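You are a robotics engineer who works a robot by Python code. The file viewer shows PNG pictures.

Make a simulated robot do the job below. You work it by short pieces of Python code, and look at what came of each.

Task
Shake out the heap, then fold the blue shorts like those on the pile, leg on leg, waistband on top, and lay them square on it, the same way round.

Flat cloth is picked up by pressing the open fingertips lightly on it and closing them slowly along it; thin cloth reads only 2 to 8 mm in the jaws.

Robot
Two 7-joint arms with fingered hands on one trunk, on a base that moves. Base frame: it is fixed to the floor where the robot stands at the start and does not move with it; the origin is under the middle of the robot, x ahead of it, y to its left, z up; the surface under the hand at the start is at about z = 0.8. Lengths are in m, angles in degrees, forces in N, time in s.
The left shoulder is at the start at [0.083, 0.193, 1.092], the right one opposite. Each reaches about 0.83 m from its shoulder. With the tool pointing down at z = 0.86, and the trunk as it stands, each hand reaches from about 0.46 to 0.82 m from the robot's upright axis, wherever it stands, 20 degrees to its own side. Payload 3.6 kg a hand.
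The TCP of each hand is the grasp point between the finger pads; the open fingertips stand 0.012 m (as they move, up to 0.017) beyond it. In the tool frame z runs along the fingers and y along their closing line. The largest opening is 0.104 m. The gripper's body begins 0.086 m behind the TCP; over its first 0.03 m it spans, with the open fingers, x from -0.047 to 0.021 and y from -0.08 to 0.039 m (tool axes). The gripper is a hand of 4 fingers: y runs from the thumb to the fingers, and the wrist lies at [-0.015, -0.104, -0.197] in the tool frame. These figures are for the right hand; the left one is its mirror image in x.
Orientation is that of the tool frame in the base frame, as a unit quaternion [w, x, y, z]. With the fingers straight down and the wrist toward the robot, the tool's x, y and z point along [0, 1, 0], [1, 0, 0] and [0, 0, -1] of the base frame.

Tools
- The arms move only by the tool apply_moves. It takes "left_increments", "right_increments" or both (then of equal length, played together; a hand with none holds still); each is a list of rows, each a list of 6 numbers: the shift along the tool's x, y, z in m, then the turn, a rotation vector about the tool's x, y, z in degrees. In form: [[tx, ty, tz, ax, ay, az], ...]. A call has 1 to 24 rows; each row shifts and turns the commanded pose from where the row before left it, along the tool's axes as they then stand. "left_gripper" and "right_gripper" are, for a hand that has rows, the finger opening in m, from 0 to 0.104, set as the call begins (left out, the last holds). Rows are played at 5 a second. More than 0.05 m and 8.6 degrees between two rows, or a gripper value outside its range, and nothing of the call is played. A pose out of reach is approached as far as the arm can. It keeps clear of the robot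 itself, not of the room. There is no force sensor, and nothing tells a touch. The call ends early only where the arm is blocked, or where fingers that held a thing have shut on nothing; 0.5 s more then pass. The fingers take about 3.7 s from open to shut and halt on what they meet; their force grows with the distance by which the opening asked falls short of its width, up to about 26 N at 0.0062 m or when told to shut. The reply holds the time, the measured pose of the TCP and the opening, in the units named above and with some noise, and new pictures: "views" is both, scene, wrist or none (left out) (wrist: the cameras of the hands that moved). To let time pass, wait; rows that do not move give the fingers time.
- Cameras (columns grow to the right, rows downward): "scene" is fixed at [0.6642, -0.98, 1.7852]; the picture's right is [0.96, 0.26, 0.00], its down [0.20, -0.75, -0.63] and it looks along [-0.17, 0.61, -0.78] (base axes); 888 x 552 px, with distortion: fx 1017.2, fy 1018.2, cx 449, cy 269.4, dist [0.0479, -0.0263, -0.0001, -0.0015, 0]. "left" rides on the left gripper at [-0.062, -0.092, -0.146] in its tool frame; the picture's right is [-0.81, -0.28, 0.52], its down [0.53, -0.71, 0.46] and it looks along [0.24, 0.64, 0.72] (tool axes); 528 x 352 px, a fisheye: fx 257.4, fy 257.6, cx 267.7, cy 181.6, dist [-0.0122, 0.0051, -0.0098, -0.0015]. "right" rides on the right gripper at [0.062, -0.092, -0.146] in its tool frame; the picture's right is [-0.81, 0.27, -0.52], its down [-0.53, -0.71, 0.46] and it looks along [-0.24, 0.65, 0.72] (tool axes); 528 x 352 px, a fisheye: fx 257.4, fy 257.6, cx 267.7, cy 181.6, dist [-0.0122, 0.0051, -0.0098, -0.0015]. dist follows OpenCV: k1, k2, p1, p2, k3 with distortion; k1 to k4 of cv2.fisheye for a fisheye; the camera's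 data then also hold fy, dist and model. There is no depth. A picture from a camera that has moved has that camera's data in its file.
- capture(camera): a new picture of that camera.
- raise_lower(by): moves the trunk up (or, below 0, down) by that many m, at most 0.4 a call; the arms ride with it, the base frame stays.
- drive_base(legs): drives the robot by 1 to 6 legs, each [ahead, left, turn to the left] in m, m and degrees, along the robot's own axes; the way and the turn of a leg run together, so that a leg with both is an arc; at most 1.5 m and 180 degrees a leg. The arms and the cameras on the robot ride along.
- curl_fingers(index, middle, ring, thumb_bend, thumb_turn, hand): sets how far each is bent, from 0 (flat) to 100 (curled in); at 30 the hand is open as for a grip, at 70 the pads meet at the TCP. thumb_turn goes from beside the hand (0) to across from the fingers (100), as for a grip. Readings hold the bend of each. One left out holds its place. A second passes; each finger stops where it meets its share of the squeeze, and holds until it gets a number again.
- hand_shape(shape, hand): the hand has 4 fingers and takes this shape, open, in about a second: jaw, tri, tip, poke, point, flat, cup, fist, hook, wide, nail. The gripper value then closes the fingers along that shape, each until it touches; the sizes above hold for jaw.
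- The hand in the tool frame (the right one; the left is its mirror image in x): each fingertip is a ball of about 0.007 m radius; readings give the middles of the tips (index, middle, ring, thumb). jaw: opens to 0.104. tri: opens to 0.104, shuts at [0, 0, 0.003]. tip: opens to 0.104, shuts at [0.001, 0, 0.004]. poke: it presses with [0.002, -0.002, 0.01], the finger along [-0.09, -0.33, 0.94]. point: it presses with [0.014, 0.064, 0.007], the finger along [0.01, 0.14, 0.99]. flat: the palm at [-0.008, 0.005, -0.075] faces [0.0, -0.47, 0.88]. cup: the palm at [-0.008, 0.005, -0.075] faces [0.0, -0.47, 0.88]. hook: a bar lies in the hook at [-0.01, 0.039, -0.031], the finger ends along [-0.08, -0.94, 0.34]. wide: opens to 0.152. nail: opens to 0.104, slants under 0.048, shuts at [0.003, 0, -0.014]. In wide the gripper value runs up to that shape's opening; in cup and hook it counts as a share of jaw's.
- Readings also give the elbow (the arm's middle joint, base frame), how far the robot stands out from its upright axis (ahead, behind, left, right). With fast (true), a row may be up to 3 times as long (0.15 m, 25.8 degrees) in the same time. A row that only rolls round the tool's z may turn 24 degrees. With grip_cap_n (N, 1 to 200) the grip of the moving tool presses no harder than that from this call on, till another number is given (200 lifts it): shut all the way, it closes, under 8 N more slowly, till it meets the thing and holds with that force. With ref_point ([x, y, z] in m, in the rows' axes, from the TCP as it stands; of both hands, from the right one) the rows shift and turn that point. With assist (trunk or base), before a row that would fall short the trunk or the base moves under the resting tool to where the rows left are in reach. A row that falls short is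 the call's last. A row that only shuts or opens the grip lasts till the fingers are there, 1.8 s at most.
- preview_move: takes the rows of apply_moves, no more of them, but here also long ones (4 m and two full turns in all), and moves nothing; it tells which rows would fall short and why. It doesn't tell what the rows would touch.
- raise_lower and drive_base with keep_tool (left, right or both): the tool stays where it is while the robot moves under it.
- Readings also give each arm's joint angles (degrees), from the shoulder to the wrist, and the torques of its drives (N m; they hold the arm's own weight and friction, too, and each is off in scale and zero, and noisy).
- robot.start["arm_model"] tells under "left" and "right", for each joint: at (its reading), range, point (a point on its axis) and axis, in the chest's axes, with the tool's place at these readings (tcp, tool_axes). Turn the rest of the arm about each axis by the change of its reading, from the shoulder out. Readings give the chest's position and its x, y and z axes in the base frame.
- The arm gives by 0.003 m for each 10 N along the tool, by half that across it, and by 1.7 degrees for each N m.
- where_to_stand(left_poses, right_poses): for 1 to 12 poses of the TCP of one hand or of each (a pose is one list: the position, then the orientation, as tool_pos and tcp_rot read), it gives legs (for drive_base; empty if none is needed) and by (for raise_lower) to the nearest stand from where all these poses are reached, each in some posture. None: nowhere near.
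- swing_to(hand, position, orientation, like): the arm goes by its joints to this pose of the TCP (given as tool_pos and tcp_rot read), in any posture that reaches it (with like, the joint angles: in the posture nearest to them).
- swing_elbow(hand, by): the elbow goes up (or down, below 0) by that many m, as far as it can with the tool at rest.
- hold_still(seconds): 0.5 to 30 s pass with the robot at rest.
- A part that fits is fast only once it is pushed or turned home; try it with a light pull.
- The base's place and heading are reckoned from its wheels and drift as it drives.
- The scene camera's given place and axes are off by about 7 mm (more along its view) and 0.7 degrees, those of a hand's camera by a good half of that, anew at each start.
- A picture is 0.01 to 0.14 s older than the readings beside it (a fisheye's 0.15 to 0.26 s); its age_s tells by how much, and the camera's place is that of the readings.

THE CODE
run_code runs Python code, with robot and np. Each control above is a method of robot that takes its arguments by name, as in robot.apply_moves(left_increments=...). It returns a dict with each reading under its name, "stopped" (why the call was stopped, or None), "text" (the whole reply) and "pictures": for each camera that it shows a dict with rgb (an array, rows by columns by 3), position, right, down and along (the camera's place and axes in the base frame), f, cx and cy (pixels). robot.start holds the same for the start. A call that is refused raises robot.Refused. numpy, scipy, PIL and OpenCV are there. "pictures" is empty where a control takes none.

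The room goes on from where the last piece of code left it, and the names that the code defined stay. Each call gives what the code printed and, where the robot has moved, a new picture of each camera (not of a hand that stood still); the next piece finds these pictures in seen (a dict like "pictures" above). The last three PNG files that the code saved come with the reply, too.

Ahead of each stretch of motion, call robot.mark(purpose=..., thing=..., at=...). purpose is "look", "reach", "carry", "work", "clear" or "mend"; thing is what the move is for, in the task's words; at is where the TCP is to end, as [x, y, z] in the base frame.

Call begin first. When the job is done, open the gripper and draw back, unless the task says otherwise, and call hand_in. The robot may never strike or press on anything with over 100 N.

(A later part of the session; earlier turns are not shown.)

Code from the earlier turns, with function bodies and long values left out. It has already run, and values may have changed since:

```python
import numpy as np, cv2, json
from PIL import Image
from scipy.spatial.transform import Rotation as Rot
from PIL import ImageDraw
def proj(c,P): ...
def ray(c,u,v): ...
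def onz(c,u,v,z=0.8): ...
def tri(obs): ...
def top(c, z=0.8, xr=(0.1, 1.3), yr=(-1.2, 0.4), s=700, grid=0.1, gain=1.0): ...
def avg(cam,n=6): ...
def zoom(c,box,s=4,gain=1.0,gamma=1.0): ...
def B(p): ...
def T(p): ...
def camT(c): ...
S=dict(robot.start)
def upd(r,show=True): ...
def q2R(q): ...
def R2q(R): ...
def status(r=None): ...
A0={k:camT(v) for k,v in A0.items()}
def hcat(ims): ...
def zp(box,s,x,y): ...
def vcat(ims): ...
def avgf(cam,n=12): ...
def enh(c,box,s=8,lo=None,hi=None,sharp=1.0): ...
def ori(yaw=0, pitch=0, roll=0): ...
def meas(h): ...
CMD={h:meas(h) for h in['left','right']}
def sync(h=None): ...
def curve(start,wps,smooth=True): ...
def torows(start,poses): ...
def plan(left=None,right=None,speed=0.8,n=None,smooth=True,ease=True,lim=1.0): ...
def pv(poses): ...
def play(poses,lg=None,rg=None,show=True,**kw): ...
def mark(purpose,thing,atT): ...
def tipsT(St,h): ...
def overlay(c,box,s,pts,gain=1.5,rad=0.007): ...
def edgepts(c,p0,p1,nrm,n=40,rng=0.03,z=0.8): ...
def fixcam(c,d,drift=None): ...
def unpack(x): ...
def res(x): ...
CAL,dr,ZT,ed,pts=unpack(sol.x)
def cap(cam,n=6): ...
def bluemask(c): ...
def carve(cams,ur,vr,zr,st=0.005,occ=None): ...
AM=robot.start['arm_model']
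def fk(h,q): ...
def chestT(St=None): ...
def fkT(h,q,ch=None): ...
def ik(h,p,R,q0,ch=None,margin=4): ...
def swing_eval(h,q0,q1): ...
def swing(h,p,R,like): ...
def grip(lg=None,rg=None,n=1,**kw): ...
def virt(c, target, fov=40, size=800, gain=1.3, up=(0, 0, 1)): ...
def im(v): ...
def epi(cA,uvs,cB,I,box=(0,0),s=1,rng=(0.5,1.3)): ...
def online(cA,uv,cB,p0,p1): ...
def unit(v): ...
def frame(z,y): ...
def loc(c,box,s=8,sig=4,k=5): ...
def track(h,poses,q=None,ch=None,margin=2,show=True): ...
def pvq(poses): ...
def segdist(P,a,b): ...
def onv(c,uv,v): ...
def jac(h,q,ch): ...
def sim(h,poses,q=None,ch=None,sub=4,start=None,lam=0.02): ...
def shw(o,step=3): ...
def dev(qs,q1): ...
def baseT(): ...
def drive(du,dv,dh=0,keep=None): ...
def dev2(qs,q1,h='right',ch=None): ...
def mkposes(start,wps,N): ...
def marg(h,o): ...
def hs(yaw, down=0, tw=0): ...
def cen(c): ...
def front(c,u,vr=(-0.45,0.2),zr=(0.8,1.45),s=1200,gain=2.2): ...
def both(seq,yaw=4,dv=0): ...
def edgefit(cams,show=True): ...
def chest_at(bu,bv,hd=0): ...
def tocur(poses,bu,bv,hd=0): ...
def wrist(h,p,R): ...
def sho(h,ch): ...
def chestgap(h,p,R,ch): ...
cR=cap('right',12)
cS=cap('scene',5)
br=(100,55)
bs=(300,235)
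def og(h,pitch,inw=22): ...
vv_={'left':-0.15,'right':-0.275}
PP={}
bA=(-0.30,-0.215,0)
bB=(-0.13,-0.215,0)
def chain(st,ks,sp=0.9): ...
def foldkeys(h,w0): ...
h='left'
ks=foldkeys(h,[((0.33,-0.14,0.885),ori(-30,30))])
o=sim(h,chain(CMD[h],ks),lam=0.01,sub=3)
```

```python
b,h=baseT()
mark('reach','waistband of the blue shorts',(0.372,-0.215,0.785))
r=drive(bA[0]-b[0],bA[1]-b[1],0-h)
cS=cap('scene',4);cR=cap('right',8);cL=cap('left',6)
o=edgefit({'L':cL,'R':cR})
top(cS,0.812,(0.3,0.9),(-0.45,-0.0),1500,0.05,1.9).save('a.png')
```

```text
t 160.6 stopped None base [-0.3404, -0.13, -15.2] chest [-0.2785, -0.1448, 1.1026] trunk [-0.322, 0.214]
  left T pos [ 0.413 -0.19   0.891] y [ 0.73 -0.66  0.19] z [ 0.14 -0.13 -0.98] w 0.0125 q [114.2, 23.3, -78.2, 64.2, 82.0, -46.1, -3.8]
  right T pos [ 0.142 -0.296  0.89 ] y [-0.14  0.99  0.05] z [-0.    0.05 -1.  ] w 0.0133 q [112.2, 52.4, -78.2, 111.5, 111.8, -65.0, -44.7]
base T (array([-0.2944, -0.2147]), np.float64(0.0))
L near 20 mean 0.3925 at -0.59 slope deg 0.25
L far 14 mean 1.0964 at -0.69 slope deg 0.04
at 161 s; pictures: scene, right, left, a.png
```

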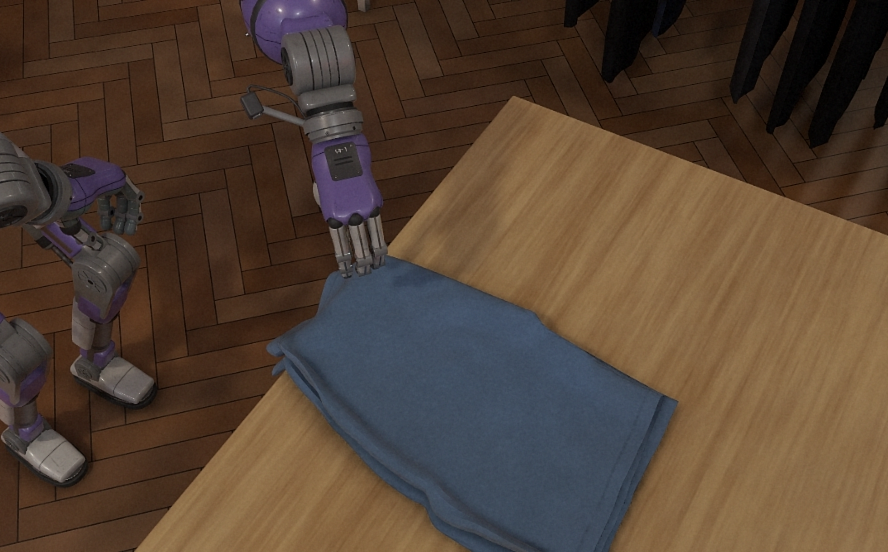

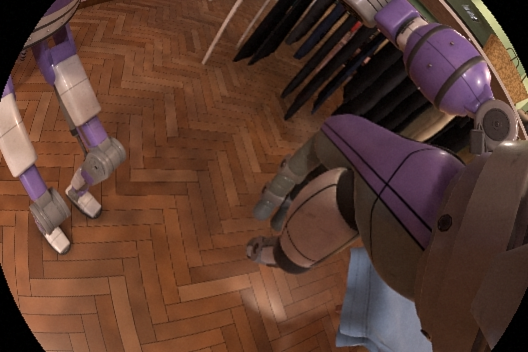

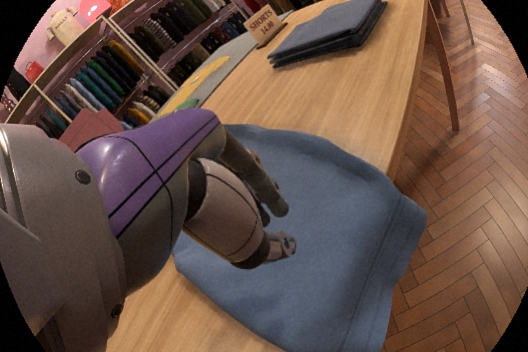

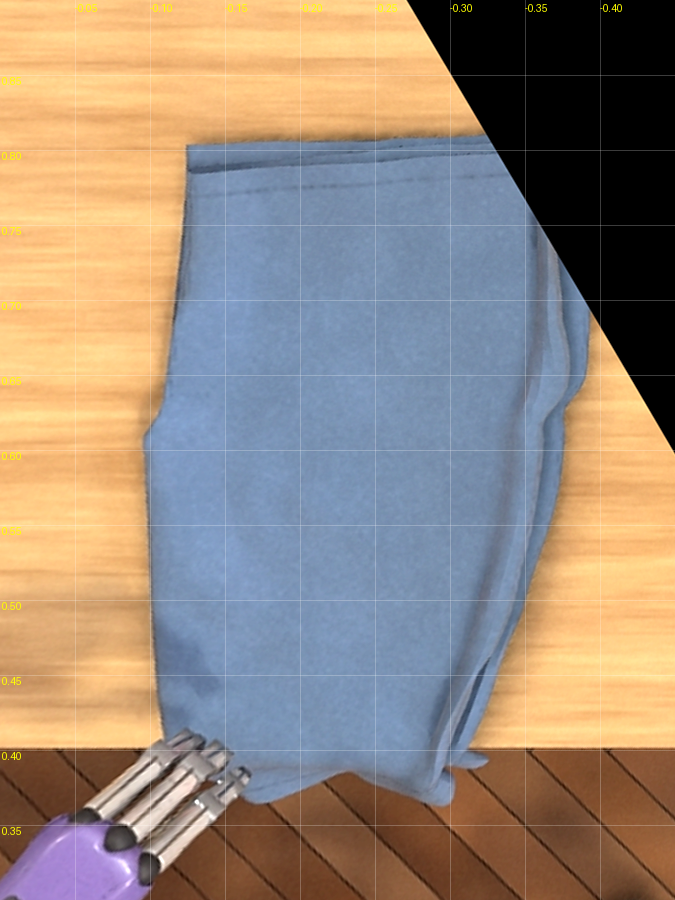

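```python
ps=plan(left=[((0.325,-0.135,0.885),ori(-32,25)),((0.28,-0.125,0.79),og('left',78))],right=[((0.21,-0.33,0.86),ori(25,45)),((0.28,-0.305,0.79),og('right',78))],speed=0.85)
for h in ps:
    o=sim(h,ps[h],lam=0.01,sub=3);print(h,len(o),o[-1][0].round(),marg(h,o),max(x[1] for x in o))
t=pvq(ps);print(t)
ok=all(abs(sim(h,ps[h],lam=0.01,sub=3)[-1][0][4])<100 for h in ps)
if 'every row' in t and ok:
    mark('reach','waistband of the blue shorts',(0.372,-0.275,0.785))
    r=play(ps,lg=0.075,rg=0.075)
    cL=cap('left',8);cR=cap('right',8);cS=cap('scene',4)
    vL=virt(cL,(0.37,-0.21,0.78),60,800,2.4);vR=virt(cR,(0.37,-0.21,0.78),60,800,2.0)
    hcat([im(vL),im(vR)]).save('a.png')
```

```text
left 18 [ 31.  -8.   6.  88. -45.  40.  46.] (np.float64(15.0), 2) 0.004192093415250857
right 18 [ 31.  -8.   7.  88. -46.  40.  48.] (np.float64(10.0), 4) 0.027759760758678018
every row is in reach
t 164.8 stopped None base [-0.3408, -0.1301, -15.2] chest [-0.2785, -0.1448, 1.1023] trunk [-0.322, 0.214]
  left T pos [ 0.28  -0.124  0.79 ] y [ 0.21 -0.    0.98] z [ 0.91 -0.38 -0.19] w 0.0765 q [30.7, -6.2, 4.1, 87.5, -41.0, 38.6, 44.2]
  right T pos [ 0.28  -0.305  0.79 ] y [0.2  0.   0.98] z [ 0.91  0.37 -0.19] w 0.0763 q [30.5, -5.5, 3.7, 87.8, -39.6, 38.1, 43.3]
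  err left [ 0.2  0.5 -0.4] mm 0.3 deg
  err right [-0.1  0.1  0.4] mm 0.3 deg
at 165 s; pictures: scene, right, left, a.png
```

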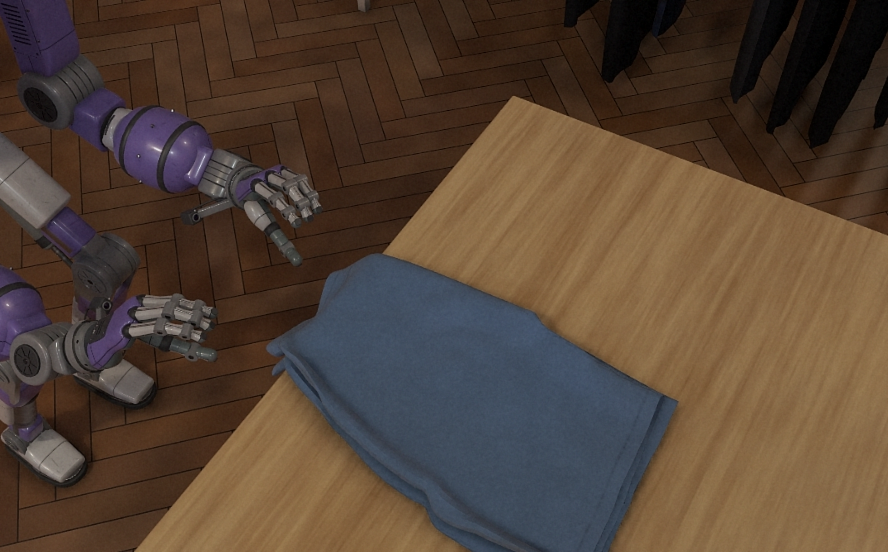

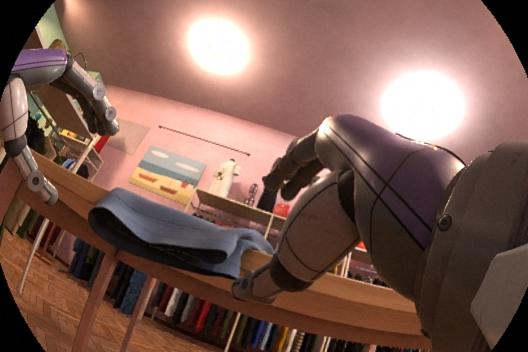

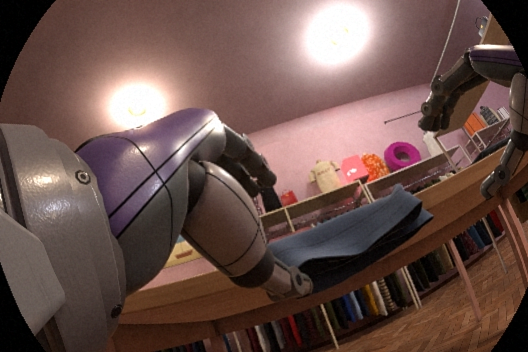

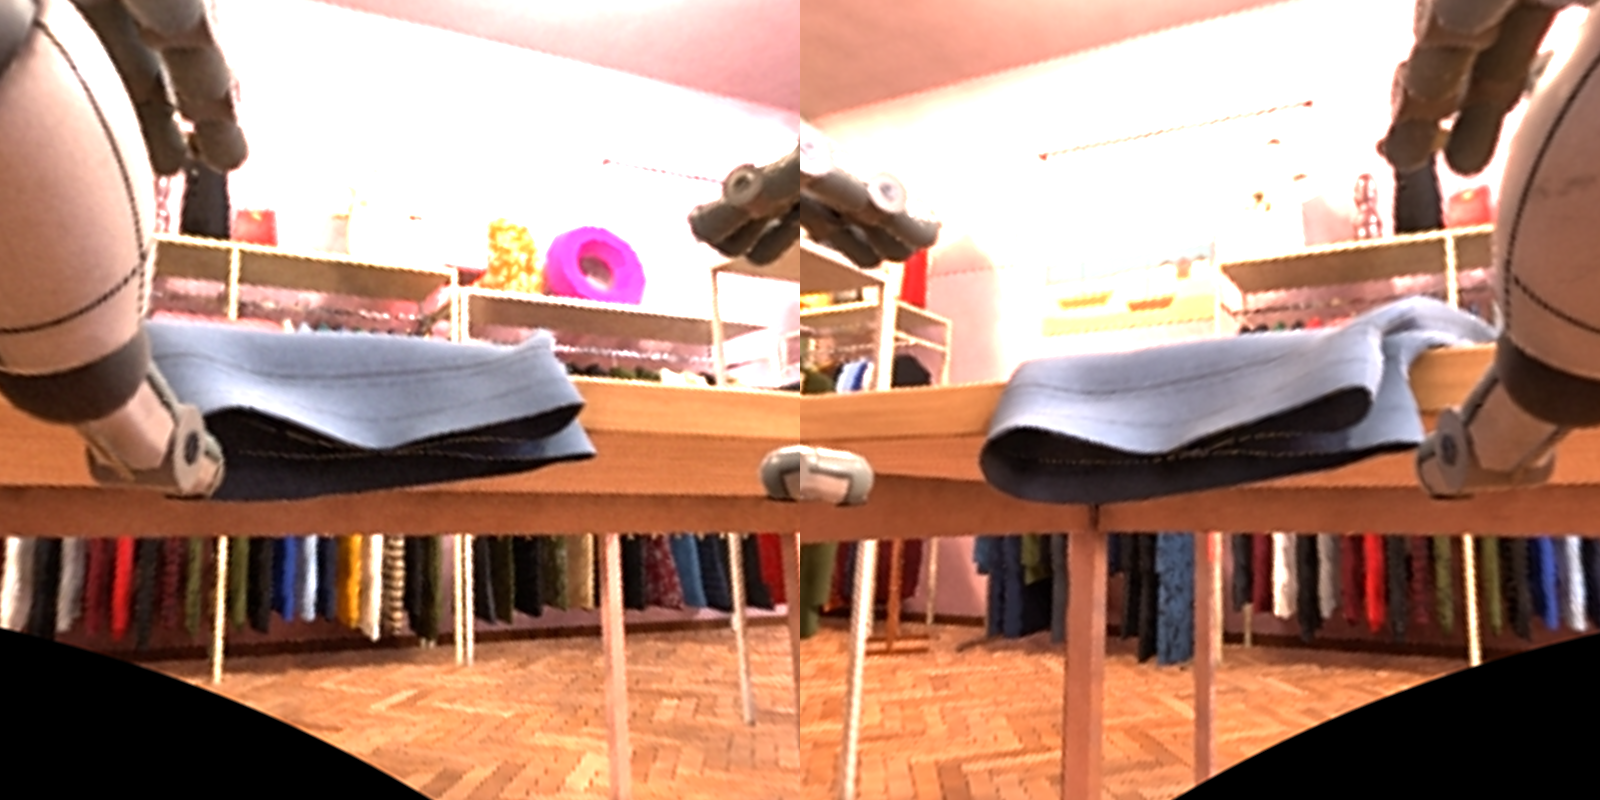

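```python
cL=cap('left',20);cR=cap('right',20)
vL=virt(cL,(0.37,-0.22,0.775),44,1400,1.0);vR=virt(cR,(0.37,-0.22,0.775),44,1400,1.0)
def gam(v,g=0.5,k=2.0): return Image.fromarray((np.clip(np.maximum(v['f32'],0)*k/255,0,1)**g*255).astype(np.uint8))
vcat([gam(vL).crop((0,450,1400,950)),gam(vR,0.5,1.7).crop((0,450,1400,950))]).save('a.png')
print(cL['position'],cR['position'])
```

```text
[ 0.1099 -0.1235  0.733 ] [ 0.1062 -0.3024  0.7328]
at 165 s; pictures: a.png
```

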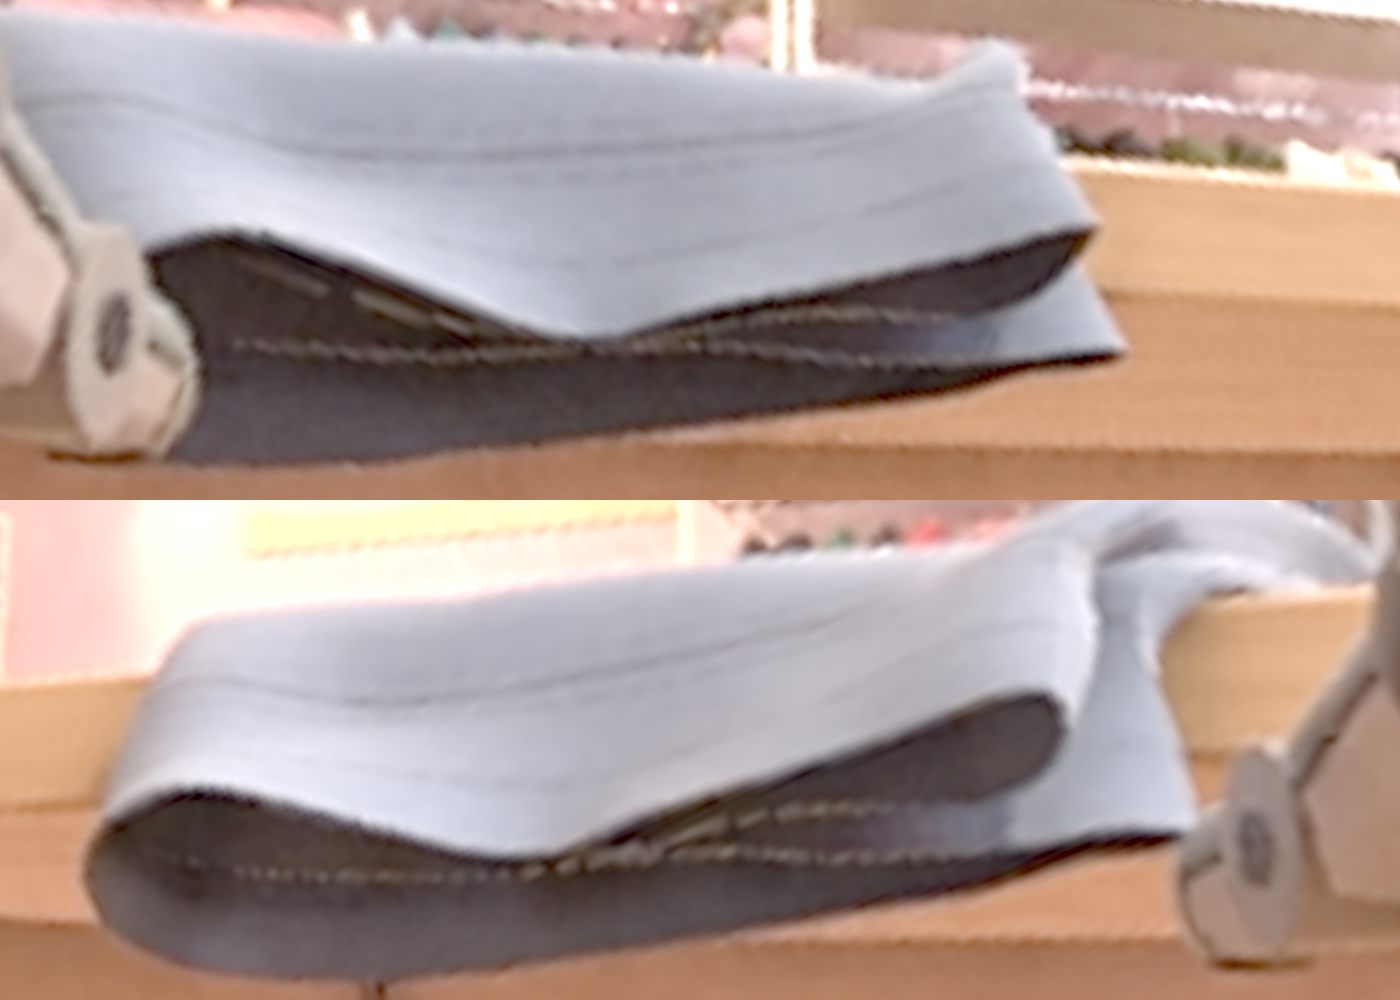

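```python
import inspect
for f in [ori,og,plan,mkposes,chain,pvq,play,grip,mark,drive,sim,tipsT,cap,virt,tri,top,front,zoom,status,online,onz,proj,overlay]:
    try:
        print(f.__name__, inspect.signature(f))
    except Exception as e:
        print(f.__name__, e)
status()
cS=cap('scene',4); cL=cap('left',6); cR=cap('right',6)
print(type(cS), list(cS.keys()))
```

```text
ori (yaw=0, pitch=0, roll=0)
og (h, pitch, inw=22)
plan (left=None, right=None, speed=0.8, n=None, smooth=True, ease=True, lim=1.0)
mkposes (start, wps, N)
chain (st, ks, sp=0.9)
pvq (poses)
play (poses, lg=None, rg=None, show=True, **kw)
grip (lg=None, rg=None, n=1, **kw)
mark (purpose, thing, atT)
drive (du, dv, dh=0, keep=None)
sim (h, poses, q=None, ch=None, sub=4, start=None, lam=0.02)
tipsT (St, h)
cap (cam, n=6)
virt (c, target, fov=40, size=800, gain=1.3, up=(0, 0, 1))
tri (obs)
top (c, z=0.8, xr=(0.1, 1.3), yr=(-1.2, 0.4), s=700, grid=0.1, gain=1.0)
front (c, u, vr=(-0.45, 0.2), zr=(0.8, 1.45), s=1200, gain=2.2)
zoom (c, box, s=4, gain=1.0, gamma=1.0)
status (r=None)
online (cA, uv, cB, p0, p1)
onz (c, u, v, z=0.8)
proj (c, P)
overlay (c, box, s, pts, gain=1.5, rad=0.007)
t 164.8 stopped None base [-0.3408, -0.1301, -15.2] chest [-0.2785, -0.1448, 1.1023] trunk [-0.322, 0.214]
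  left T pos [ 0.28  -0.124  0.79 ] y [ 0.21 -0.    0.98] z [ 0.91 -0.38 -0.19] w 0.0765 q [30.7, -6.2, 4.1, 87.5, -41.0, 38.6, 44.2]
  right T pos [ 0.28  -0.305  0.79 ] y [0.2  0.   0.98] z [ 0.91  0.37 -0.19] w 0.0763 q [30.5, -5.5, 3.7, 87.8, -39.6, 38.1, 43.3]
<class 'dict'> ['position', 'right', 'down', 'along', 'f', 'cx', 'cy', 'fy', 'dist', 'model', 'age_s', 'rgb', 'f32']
at 165 s; pictures: none, as the robot has not moved
```

```python
import inspect
from PIL import Image
Image.fromarray(cS['rgb']).save('/tmp/s.png')
Image.fromarray(np.hstack([cL['rgb'],cR['rgb']])).resize((1584,528)).save('/tmp/lr.png')
```

```text
at 165 s; pictures: s.png, lr.png
```

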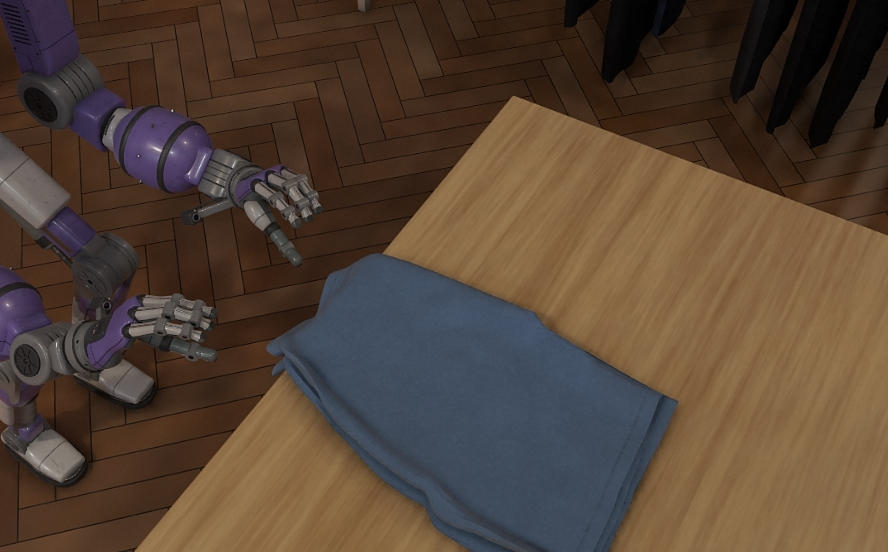

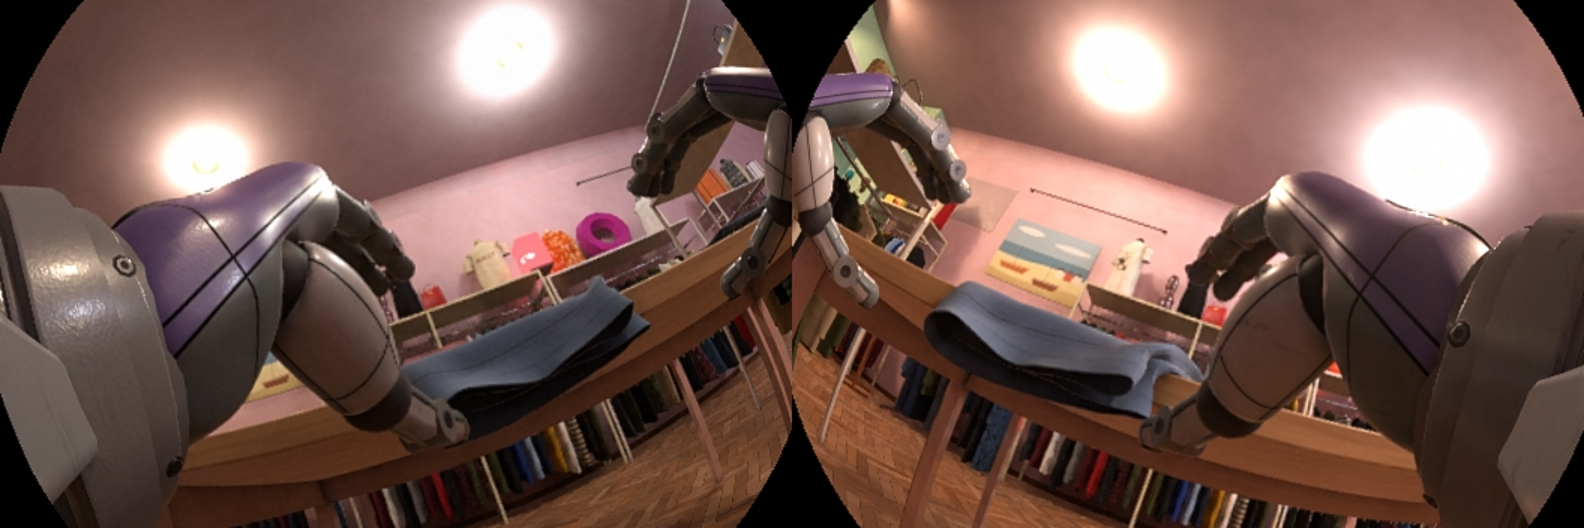

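```python
print(cL['position'],cR['position'])
vL=virt(cL,(0.37,-0.22,0.775),fov=60,size=1400,gain=1.8); vR=virt(cR,(0.37,-0.22,0.775),fov=60,size=1400,gain=1.8)
def g2(v,g=0.7,gain=1.0):
    a=np.clip(v['f32']/255*gain,0,1)**g
    return (a*255).astype(np.uint8)
A=Image.fromarray(g2(vL,0.6,1.3)[450:1050]);Bm=Image.fromarray(g2(vR,0.6,1.3)[450:1050])
A.save('/tmp/vl.png');Bm.save('/tmp/vr.png')
```

```text
[ 0.1099 -0.1235  0.733 ] [ 0.1062 -0.3024  0.7328]
at 165 s; pictures: vl.png, vr.png
```

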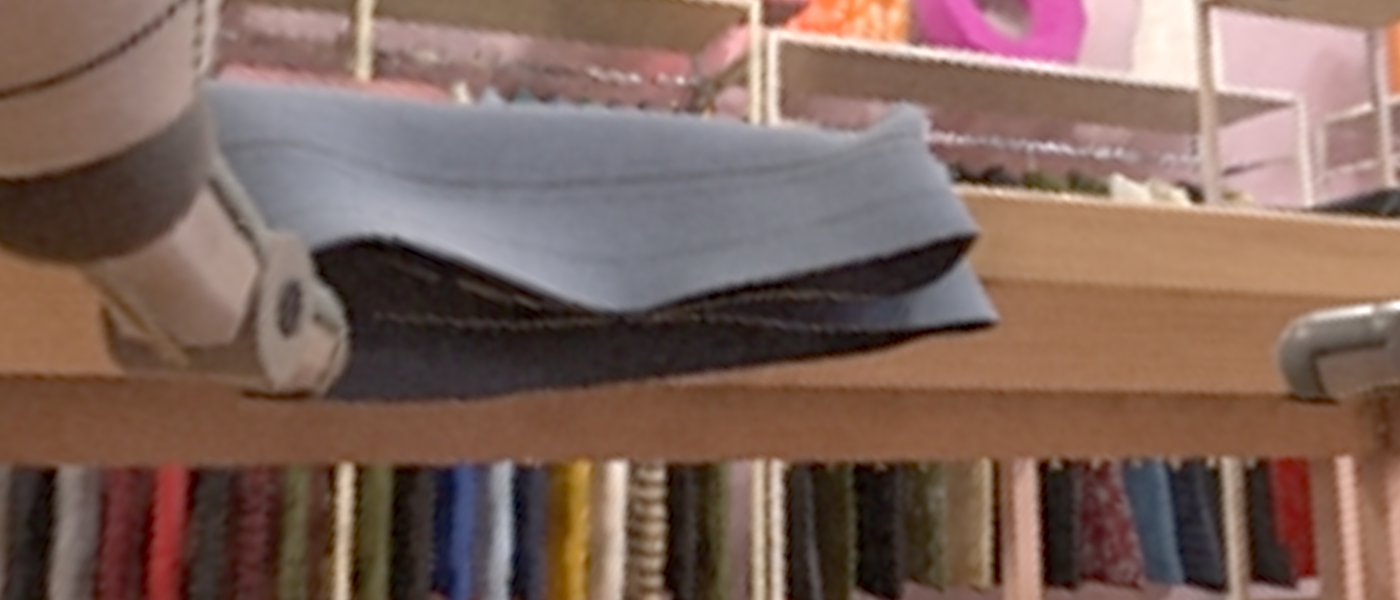

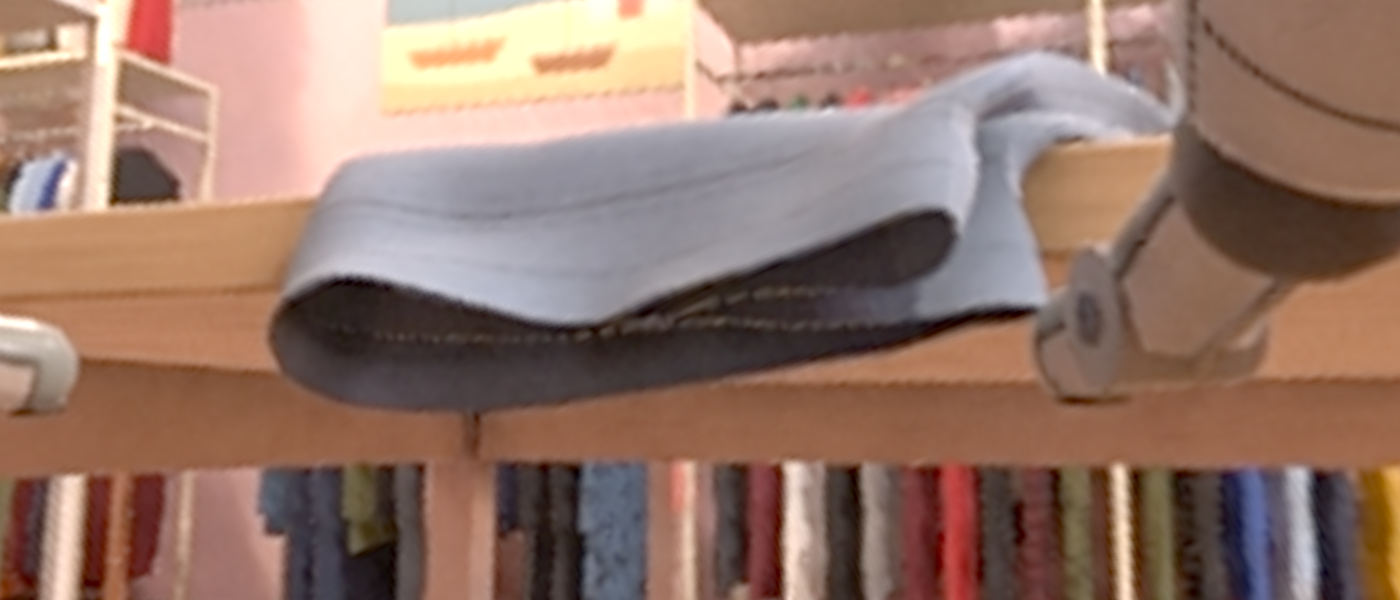

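```python
def onu(c,x,y,u):
    d=ray(c,x,y);return c['position']+d*(u-c['position'][0])/d[0]
for nm,v,pts in(('L',vL,[(340,400),(450,400),(600,388),(800,363),(995,320),(975,235),(630,312),(380,235),(920,110)]),('R',vR,[(272,340),(310,385),(380,405),(470,411),(600,395),(800,362),(1040,308),(955,225),(580,325),(350,277)])):
    for x,y in pts:
        print(nm,(x,y),[np.round(onu(v,x,y+450,u)[1:],3).tolist() for u in(0.35,0.37,0.39)])
print(tri([(vL,995,770),(vR,1046,758)]))
print(tri([(vL,975,685),(vR,957,672)]))
print(tri([(vL,630,762),(vR,585,776)]))
print(tri([(vL,378,685),(vR,348,727)]))
print(tri([(vL,430,851),(vR,470,861)]))
print(tipsT(S,'left'));print(tipsT(S,'right'))
# table edge underside
print('table top lower edge',onu(vL,1200,450+290,0.3955),onu(vR,150,450+294,0.3955),'apron bottom near',onu(vL,1200,450+392,0.43),onu(vR,150,450+362,0.43))
```

```text
L (340, 400) [[-0.14, 0.739], [-0.141, 0.74], [-0.143, 0.74]]
L (450, 400) [[-0.161, 0.739], [-0.164, 0.74], [-0.167, 0.741]]
L (600, 388) [[-0.191, 0.742], [-0.196, 0.743], [-0.202, 0.744]]
L (800, 363) [[-0.236, 0.748], [-0.245, 0.749], [-0.254, 0.751]]
L (995, 320) [[-0.286, 0.759], [-0.299, 0.761], [-0.313, 0.763]]
L (975, 235) [[-0.281, 0.779], [-0.294, 0.783], [-0.308, 0.787]]
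L (630, 312) [[-0.197, 0.758], [-0.203, 0.76], [-0.209, 0.762]]
L (380, 235) [[-0.146, 0.771], [-0.148, 0.774], [-0.15, 0.778]]
L (920, 110) [[-0.267, 0.808], [-0.279, 0.814], [-0.291, 0.82]]
R (272, 340) [[-0.12, 0.755], [-0.105, 0.757], [-0.09, 0.759]]
R (310, 385) [[-0.131, 0.744], [-0.117, 0.745], [-0.103, 0.746]]
R (380, 405) [[-0.15, 0.74], [-0.137, 0.74], [-0.125, 0.741]]
R (470, 411) [[-0.173, 0.738], [-0.162, 0.739], [-0.152, 0.739]]
R (600, 395) [[-0.204, 0.741], [-0.196, 0.742], [-0.188, 0.743]]
R (800, 362) [[-0.248, 0.748], [-0.243, 0.749], [-0.239, 0.75]]
R (1040, 308) [[-0.296, 0.757], [-0.295, 0.759], [-0.294, 0.761]]
R (955, 225) [[-0.28, 0.774], [-0.278, 0.778], [-0.276, 0.781]]
R (580, 325) [[-0.199, 0.757], [-0.19, 0.758], [-0.182, 0.76]]
R (350, 277) [[-0.141, 0.769], [-0.127, 0.772], [-0.114, 0.775]]
(array([ 0.3655, -0.2963,  0.7598]), [array([-0. ,  4.2]), array([-0.3, -5. ])])
(array([ 0.3488, -0.2802,  0.7767]), [array([-0.4,  8.2]), array([-0.7, -9.6])])
(array([ 0.354 , -0.1983,  0.7575]), [array([-0.1,  4. ]), array([-0.1, -3.8])])
(array([ 0.3424, -0.145 ,  0.7691]), [array([-0.2,  4.7]), array([-0.2, -3.9])])
(array([ 0.3739, -0.1601,  0.7392]), [array([-0.1,  2.9]), array([ 0. , -2.6])])
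[[ 0.2912 -0.1322  0.8323]
 [ 0.297  -0.1157  0.831 ]
 [ 0.299  -0.1     0.8317]
 [ 0.2726 -0.1253  0.7439]]
[[ 0.2901 -0.2984  0.8326]
 [ 0.2962 -0.3137  0.8336]
 [ 0.2983 -0.33    0.8314]
 [ 0.2733 -0.3037  0.746 ]]
table top lower edge [ 0.3955 -0.3889  0.7754] [ 0.3955 -0.043   0.7737] apron bottom near [ 0.43   -0.4183  0.7465] [ 0.43   -0.0139  0.7563]
at 165 s; pictures: none, as the robot has not moved
```

```python
print(AM['left']['range'])
for pit in (78,85,90,95,100,105):
    for h,v in(('left',-0.15),('right',-0.275)):
        ps=mkposes(CMD[h],[(np.array([0.38,v,0.772]),og(h,pit))],6)
        o=sim(h,ps,lam=0.01,sub=3)
        print(pit,h,np.round(o[-1][0]),round(o[-1][1],1),round(o[-1][2],1),np.round(o[-1][3],3))
```

```text
[[-66.0, 170.0], [-23.0, 147.0], [-147.0, 147.0], [2.0, 144.0], [-164.0, 164.0], [-115.0, 115.0], [-172.0, 172.0]]
78 left [ 52.  -9.   8.  57. -39.  46.  34.] 0.0 0.0 [-0.086 -0.066  0.809]
78 right [ 52.  -9.   8.  57. -38.  46.  34.] 0.0 0.0 [-0.086 -0.361  0.809]
85 left [ 58.  -9.  12.  44. -36.  59.  26.] 0.0 0.0 [-0.06  -0.062  0.822]
85 right [ 58.  -9.  11.  44. -35.  59.  26.] 0.0 0.0 [-0.06  -0.364  0.822]
90 left [ 64.  -7.  13.  29. -34.  71.  20.] 0.0 0.0 [-0.029 -0.054  0.84 ]
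90 right [ 64.  -7.  13.  29. -33.  71.  19.] 0.0 0.0 [-0.029 -0.372  0.84 ]
95 left [ 69.  -6.  14.  18. -33.  81.  15.] 11.2 0.1 [-0.01  -0.046  0.855]
95 right [ 69.  -6.  13.  18. -32.  80.  15.] 11.2 0.1 [-0.01  -0.379  0.855]
100 left [ 71.  -6.  14.  14. -32.  87.  12.] 27.3 0.3 [-0.003 -0.043  0.861]
100 right [ 70.  -5.  13.  14. -31.  87.  12.] 27.3 0.3 [-0.003 -0.382  0.861]
105 left [ 72.   1. -35.  16.  16.  88.   5.] 45.1 1.1 [ 0.    -0.032  0.863]
105 right [ 72.   1. -35.  17.  17.  88.   5.] 45.3 1.1 [ 0.    -0.394  0.863]
at 165 s; pictures: none, as the robot has not moved
```

```python
tl=tipsT(S,'left');tr=tipsT(S,'right')
a=virt(cR,(0.25,-0.115,0.78),fov=60,size=700,gain=1.8);b=virt(cL,(0.25,-0.315,0.78),fov=60,size=700,gain=1.8)
c_=virt(cS,(0.25,-0.115,0.78),fov=12,size=700,gain=1.8)
out=[]
for v,t in((a,tl),(b,tr),(c_,tl)):
    I=Image.fromarray(g2(v,0.7,1.3));D=ImageDraw.Draw(I)
    for p in t:
        x,y=proj(v,p);D.ellipse([x-4,y-4,x+4,y+4],outline=(255,255,0))
    out.append(np.array(I))
Image.fromarray(np.hstack(out)).save('/tmp/th.png')
thA,thB,thC=a,b,c_
```

```text
at 165 s; pictures: none, as the robot has not moved
```

View /tmp/th.png

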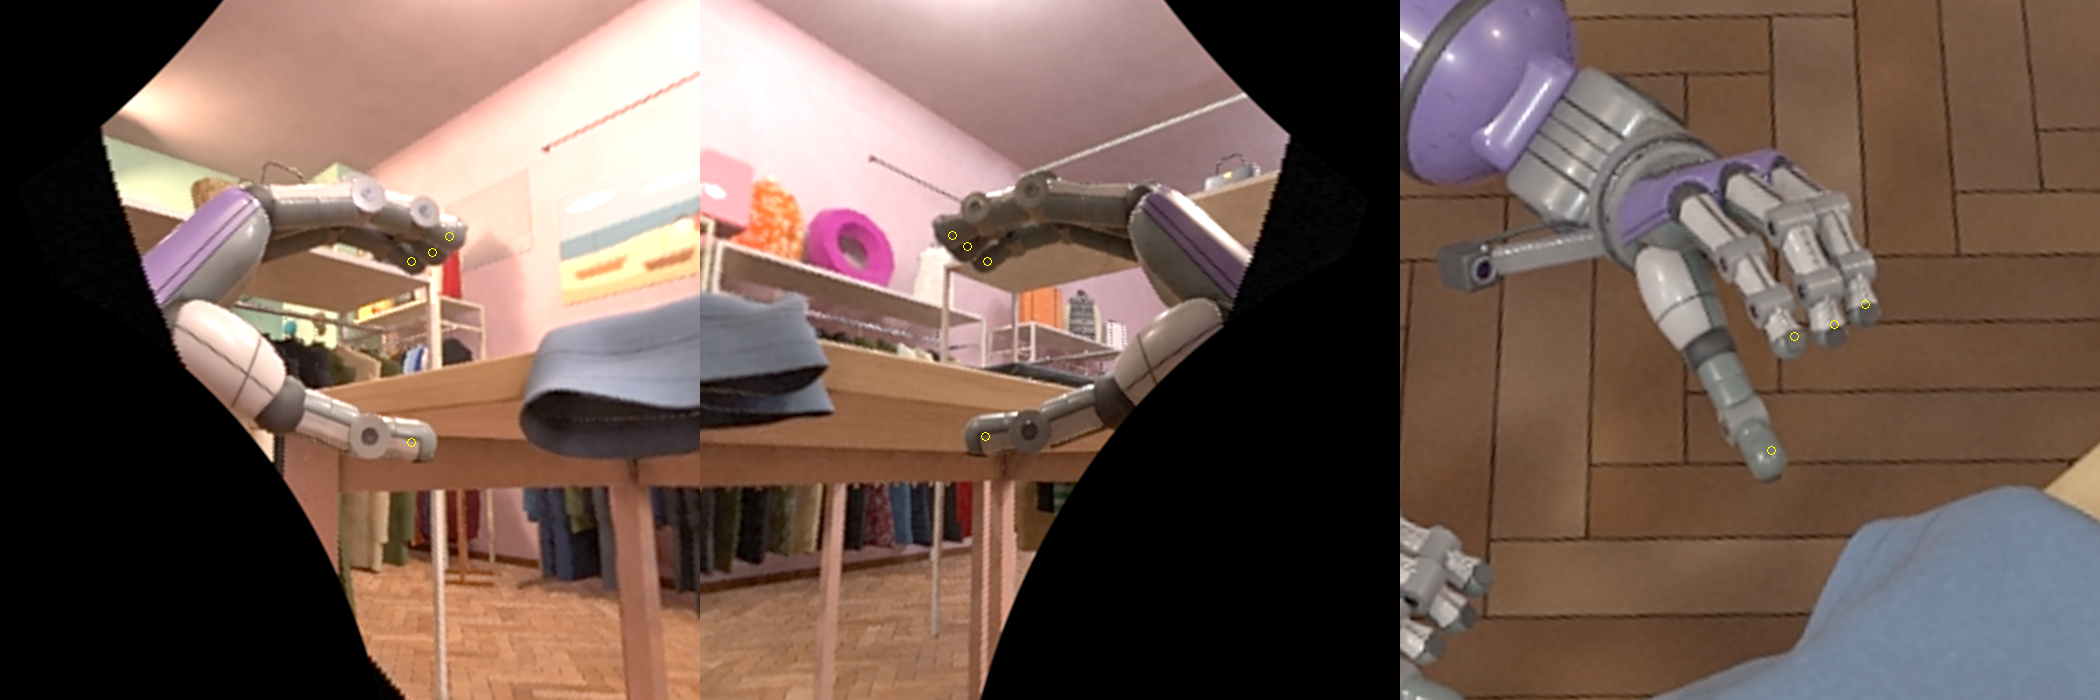

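```python
PL=plan(left=[(np.array([0.325,-0.143,0.779]),og('left',85)),(np.array([0.388,-0.15,0.777]),og('left',86))],
        right=[(np.array([0.32,-0.275,0.788]),og('right',85)),(np.array([0.380,-0.266,0.788]),og('right',86))],speed=0.35)
for h in PL:
    o=sim(h,PL[h],lam=0.01,sub=3);print(h,len(o),o[-1][0].round(),o[-1][1],marg(h,o))
t=pvq(PL);print(t)
if 'every row' in t:
    mark('reach','waistband of the blue shorts',[0.388,-0.15,0.777])
    play(PL,lg=0.09,rg=0.09)
    print(tipsT(S,'left'));print(tipsT(S,'right'))
    cS=cap('scene',4); cL=cap('left',6); cR=cap('right',6)
    a=virt(cR,(0.37,-0.17,0.775),fov=70,size=800);b=virt(cL,(0.37,-0.24,0.775),fov=70,size=800)
    Image.fromarray(np.hstack([g2(b,0.6,1.3),g2(a,0.6,1.3)])).save('/tmp/a.png')
```

```text
left 8 [ 60.  -8.  12.  40. -35.  61.  25.] 0.0031848929017398823 (np.float64(13.0), 2)
right 8 [ 56. -10.  10.  48. -35.  57.  26.] 0.0012824981657305282 (np.float64(13.0), 2)
every row is in reach
t 166.8 stopped None base [-0.3408, -0.1301, -15.2] chest [-0.2784, -0.1448, 1.1026] trunk [-0.322, 0.214]
  left T pos [ 0.388 -0.15   0.777] y [ 0.07 -0.    1.  ] z [ 0.92 -0.38 -0.06] w 0.091 q [60.3, -1.4, -8.7, 39.2, -10.8, 58.5, 16.8]
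  right T pos [ 0.381 -0.266  0.788] y [0.07 0.   1.  ] z [ 0.93  0.37 -0.07] w 0.0916 q [56.6, -1.2, -10.5, 47.8, -9.0, 53.4, 15.7]
  err left [ 0.1 -0.4 -0.1] mm 0.2 deg
  err right [ 0.7 -0.1  0.3] mm 0.2 deg
[[ 0.3928 -0.1577  0.8287]
 [ 0.3998 -0.1417  0.8285]
 [ 0.4014 -0.1241  0.8279]
 [ 0.387  -0.152   0.7236]]
[[ 0.3858 -0.2588  0.8403]
 [ 0.3927 -0.2745  0.8393]
 [ 0.3944 -0.2925  0.8408]
 [ 0.38   -0.2646  0.7356]]
at 167 s; pictures: scene, right, left, a.png
```

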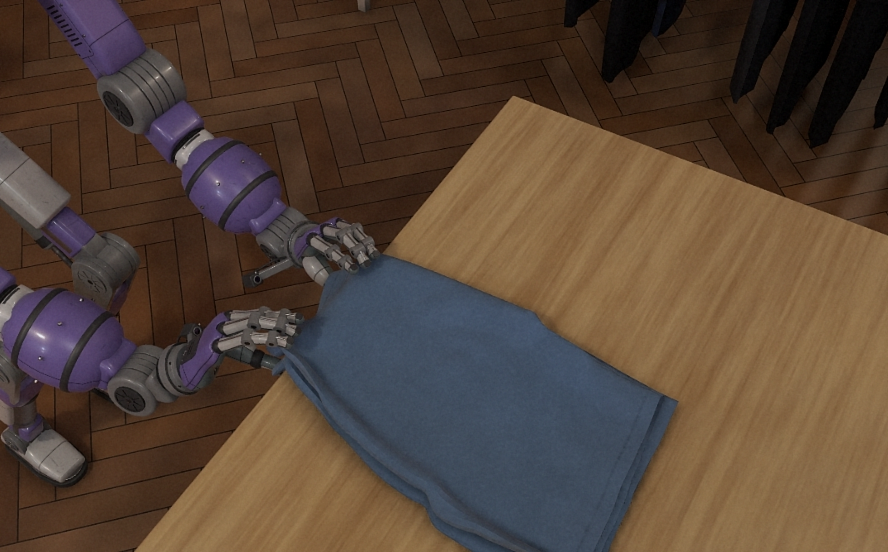

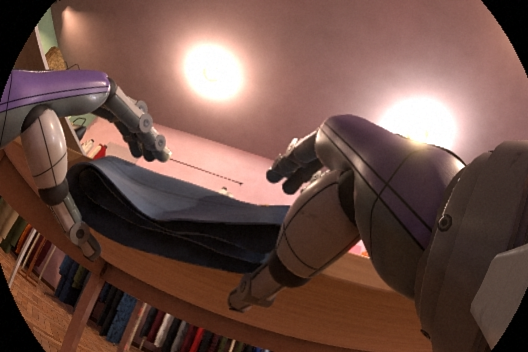

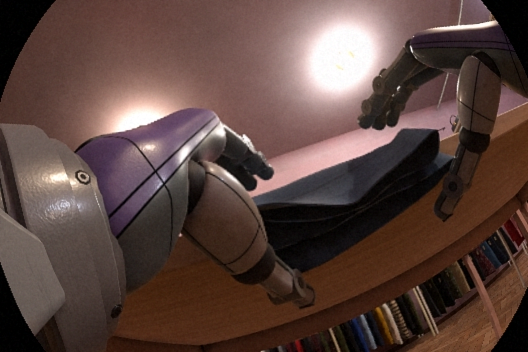

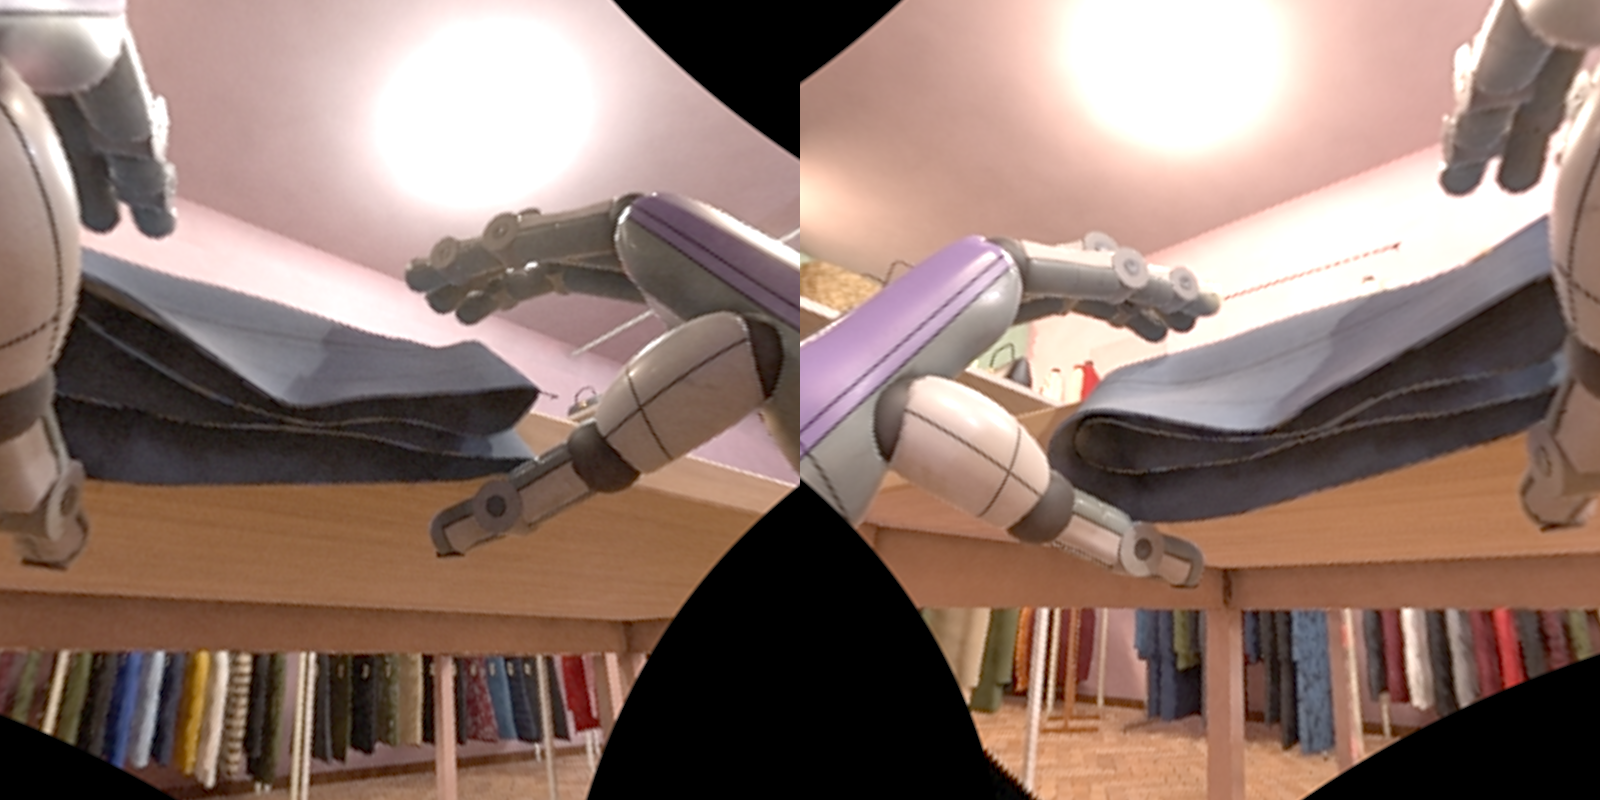

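```python
ts=np.arange(1,12)*0.2
uL=np.interp(ts,[0,0.3,0.65,0.9,1.4,1.9,2.2],[0.388,0.388,0.377,0.370,0.361,0.355,0.353])
uR=np.interp(ts,[0,0.55,1.05,1.7,2.2],[0.380,0.380,0.372,0.364,0.361])
PL={'left':[(np.array([u,-0.15,0.777+0.013*t/2.2]),og('left',86)) for u,t in zip(uL,ts)],
    'right':[(np.array([u,-0.266,0.788+0.004*t/2.2]),og('right',86)) for u,t in zip(uR,ts)]}
t=pvq(PL);print(t)
def look2(fn='/tmp/a.png',tl=(0.37,-0.17,0.775),tr=(0.37,-0.24,0.775),fov=70):
    global cS,cL,cR
    cS=cap('scene',4); cL=cap('left',6); cR=cap('right',6)
    a=virt(cR,tl,fov=fov,size=800);b=virt(cL,tr,fov=fov,size=800)
    Image.fromarray(np.hstack([g2(b,0.6,1.3),g2(a,0.6,1.3)])).save(fn)
    return b,a
if 'every row' in t:
    mark('reach','waistband of the blue shorts',[0.353,-0.15,0.79])
    play(PL,lg=0.028,rg=0.028)
    print(tipsT(S,'left'));print(tipsT(S,'right'))
    look2()
```

```text
every row is in reach
t 169.5 stopped None base [-0.3407, -0.1301, -15.2] chest [-0.2785, -0.1448, 1.1026] trunk [-0.322, 0.214]
  left T pos [ 0.353 -0.149  0.79 ] y [ 0.07 -0.    1.  ] z [ 0.92 -0.38 -0.07] w 0.0154 q [49.4, 0.3, -9.5, 59.1, -11.3, 49.6, 18.1]
  right T pos [ 0.362 -0.266  0.792] y [0.07 0.   1.  ] z [ 0.93  0.37 -0.06] w 0.0111 q [51.4, -0.5, -10.8, 56.5, -9.3, 49.8, 15.9]
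  err left [ 0.1  0.6 -0.3] mm 0.3 deg
  err right [ 0.7 -0.1 -0.2] mm 0.1 deg
[[ 0.3555 -0.1562  0.8019]
 [ 0.361  -0.1406  0.8024]
 [ 0.3649 -0.1237  0.7969]
 [ 0.3537 -0.1501  0.7731]]
[[ 0.3639 -0.2593  0.8003]
 [ 0.3688 -0.2744  0.7999]
 [ 0.373  -0.2917  0.7973]
 [ 0.3622 -0.2659  0.7762]]
at 170 s; pictures: scene, right, left, a.png
```

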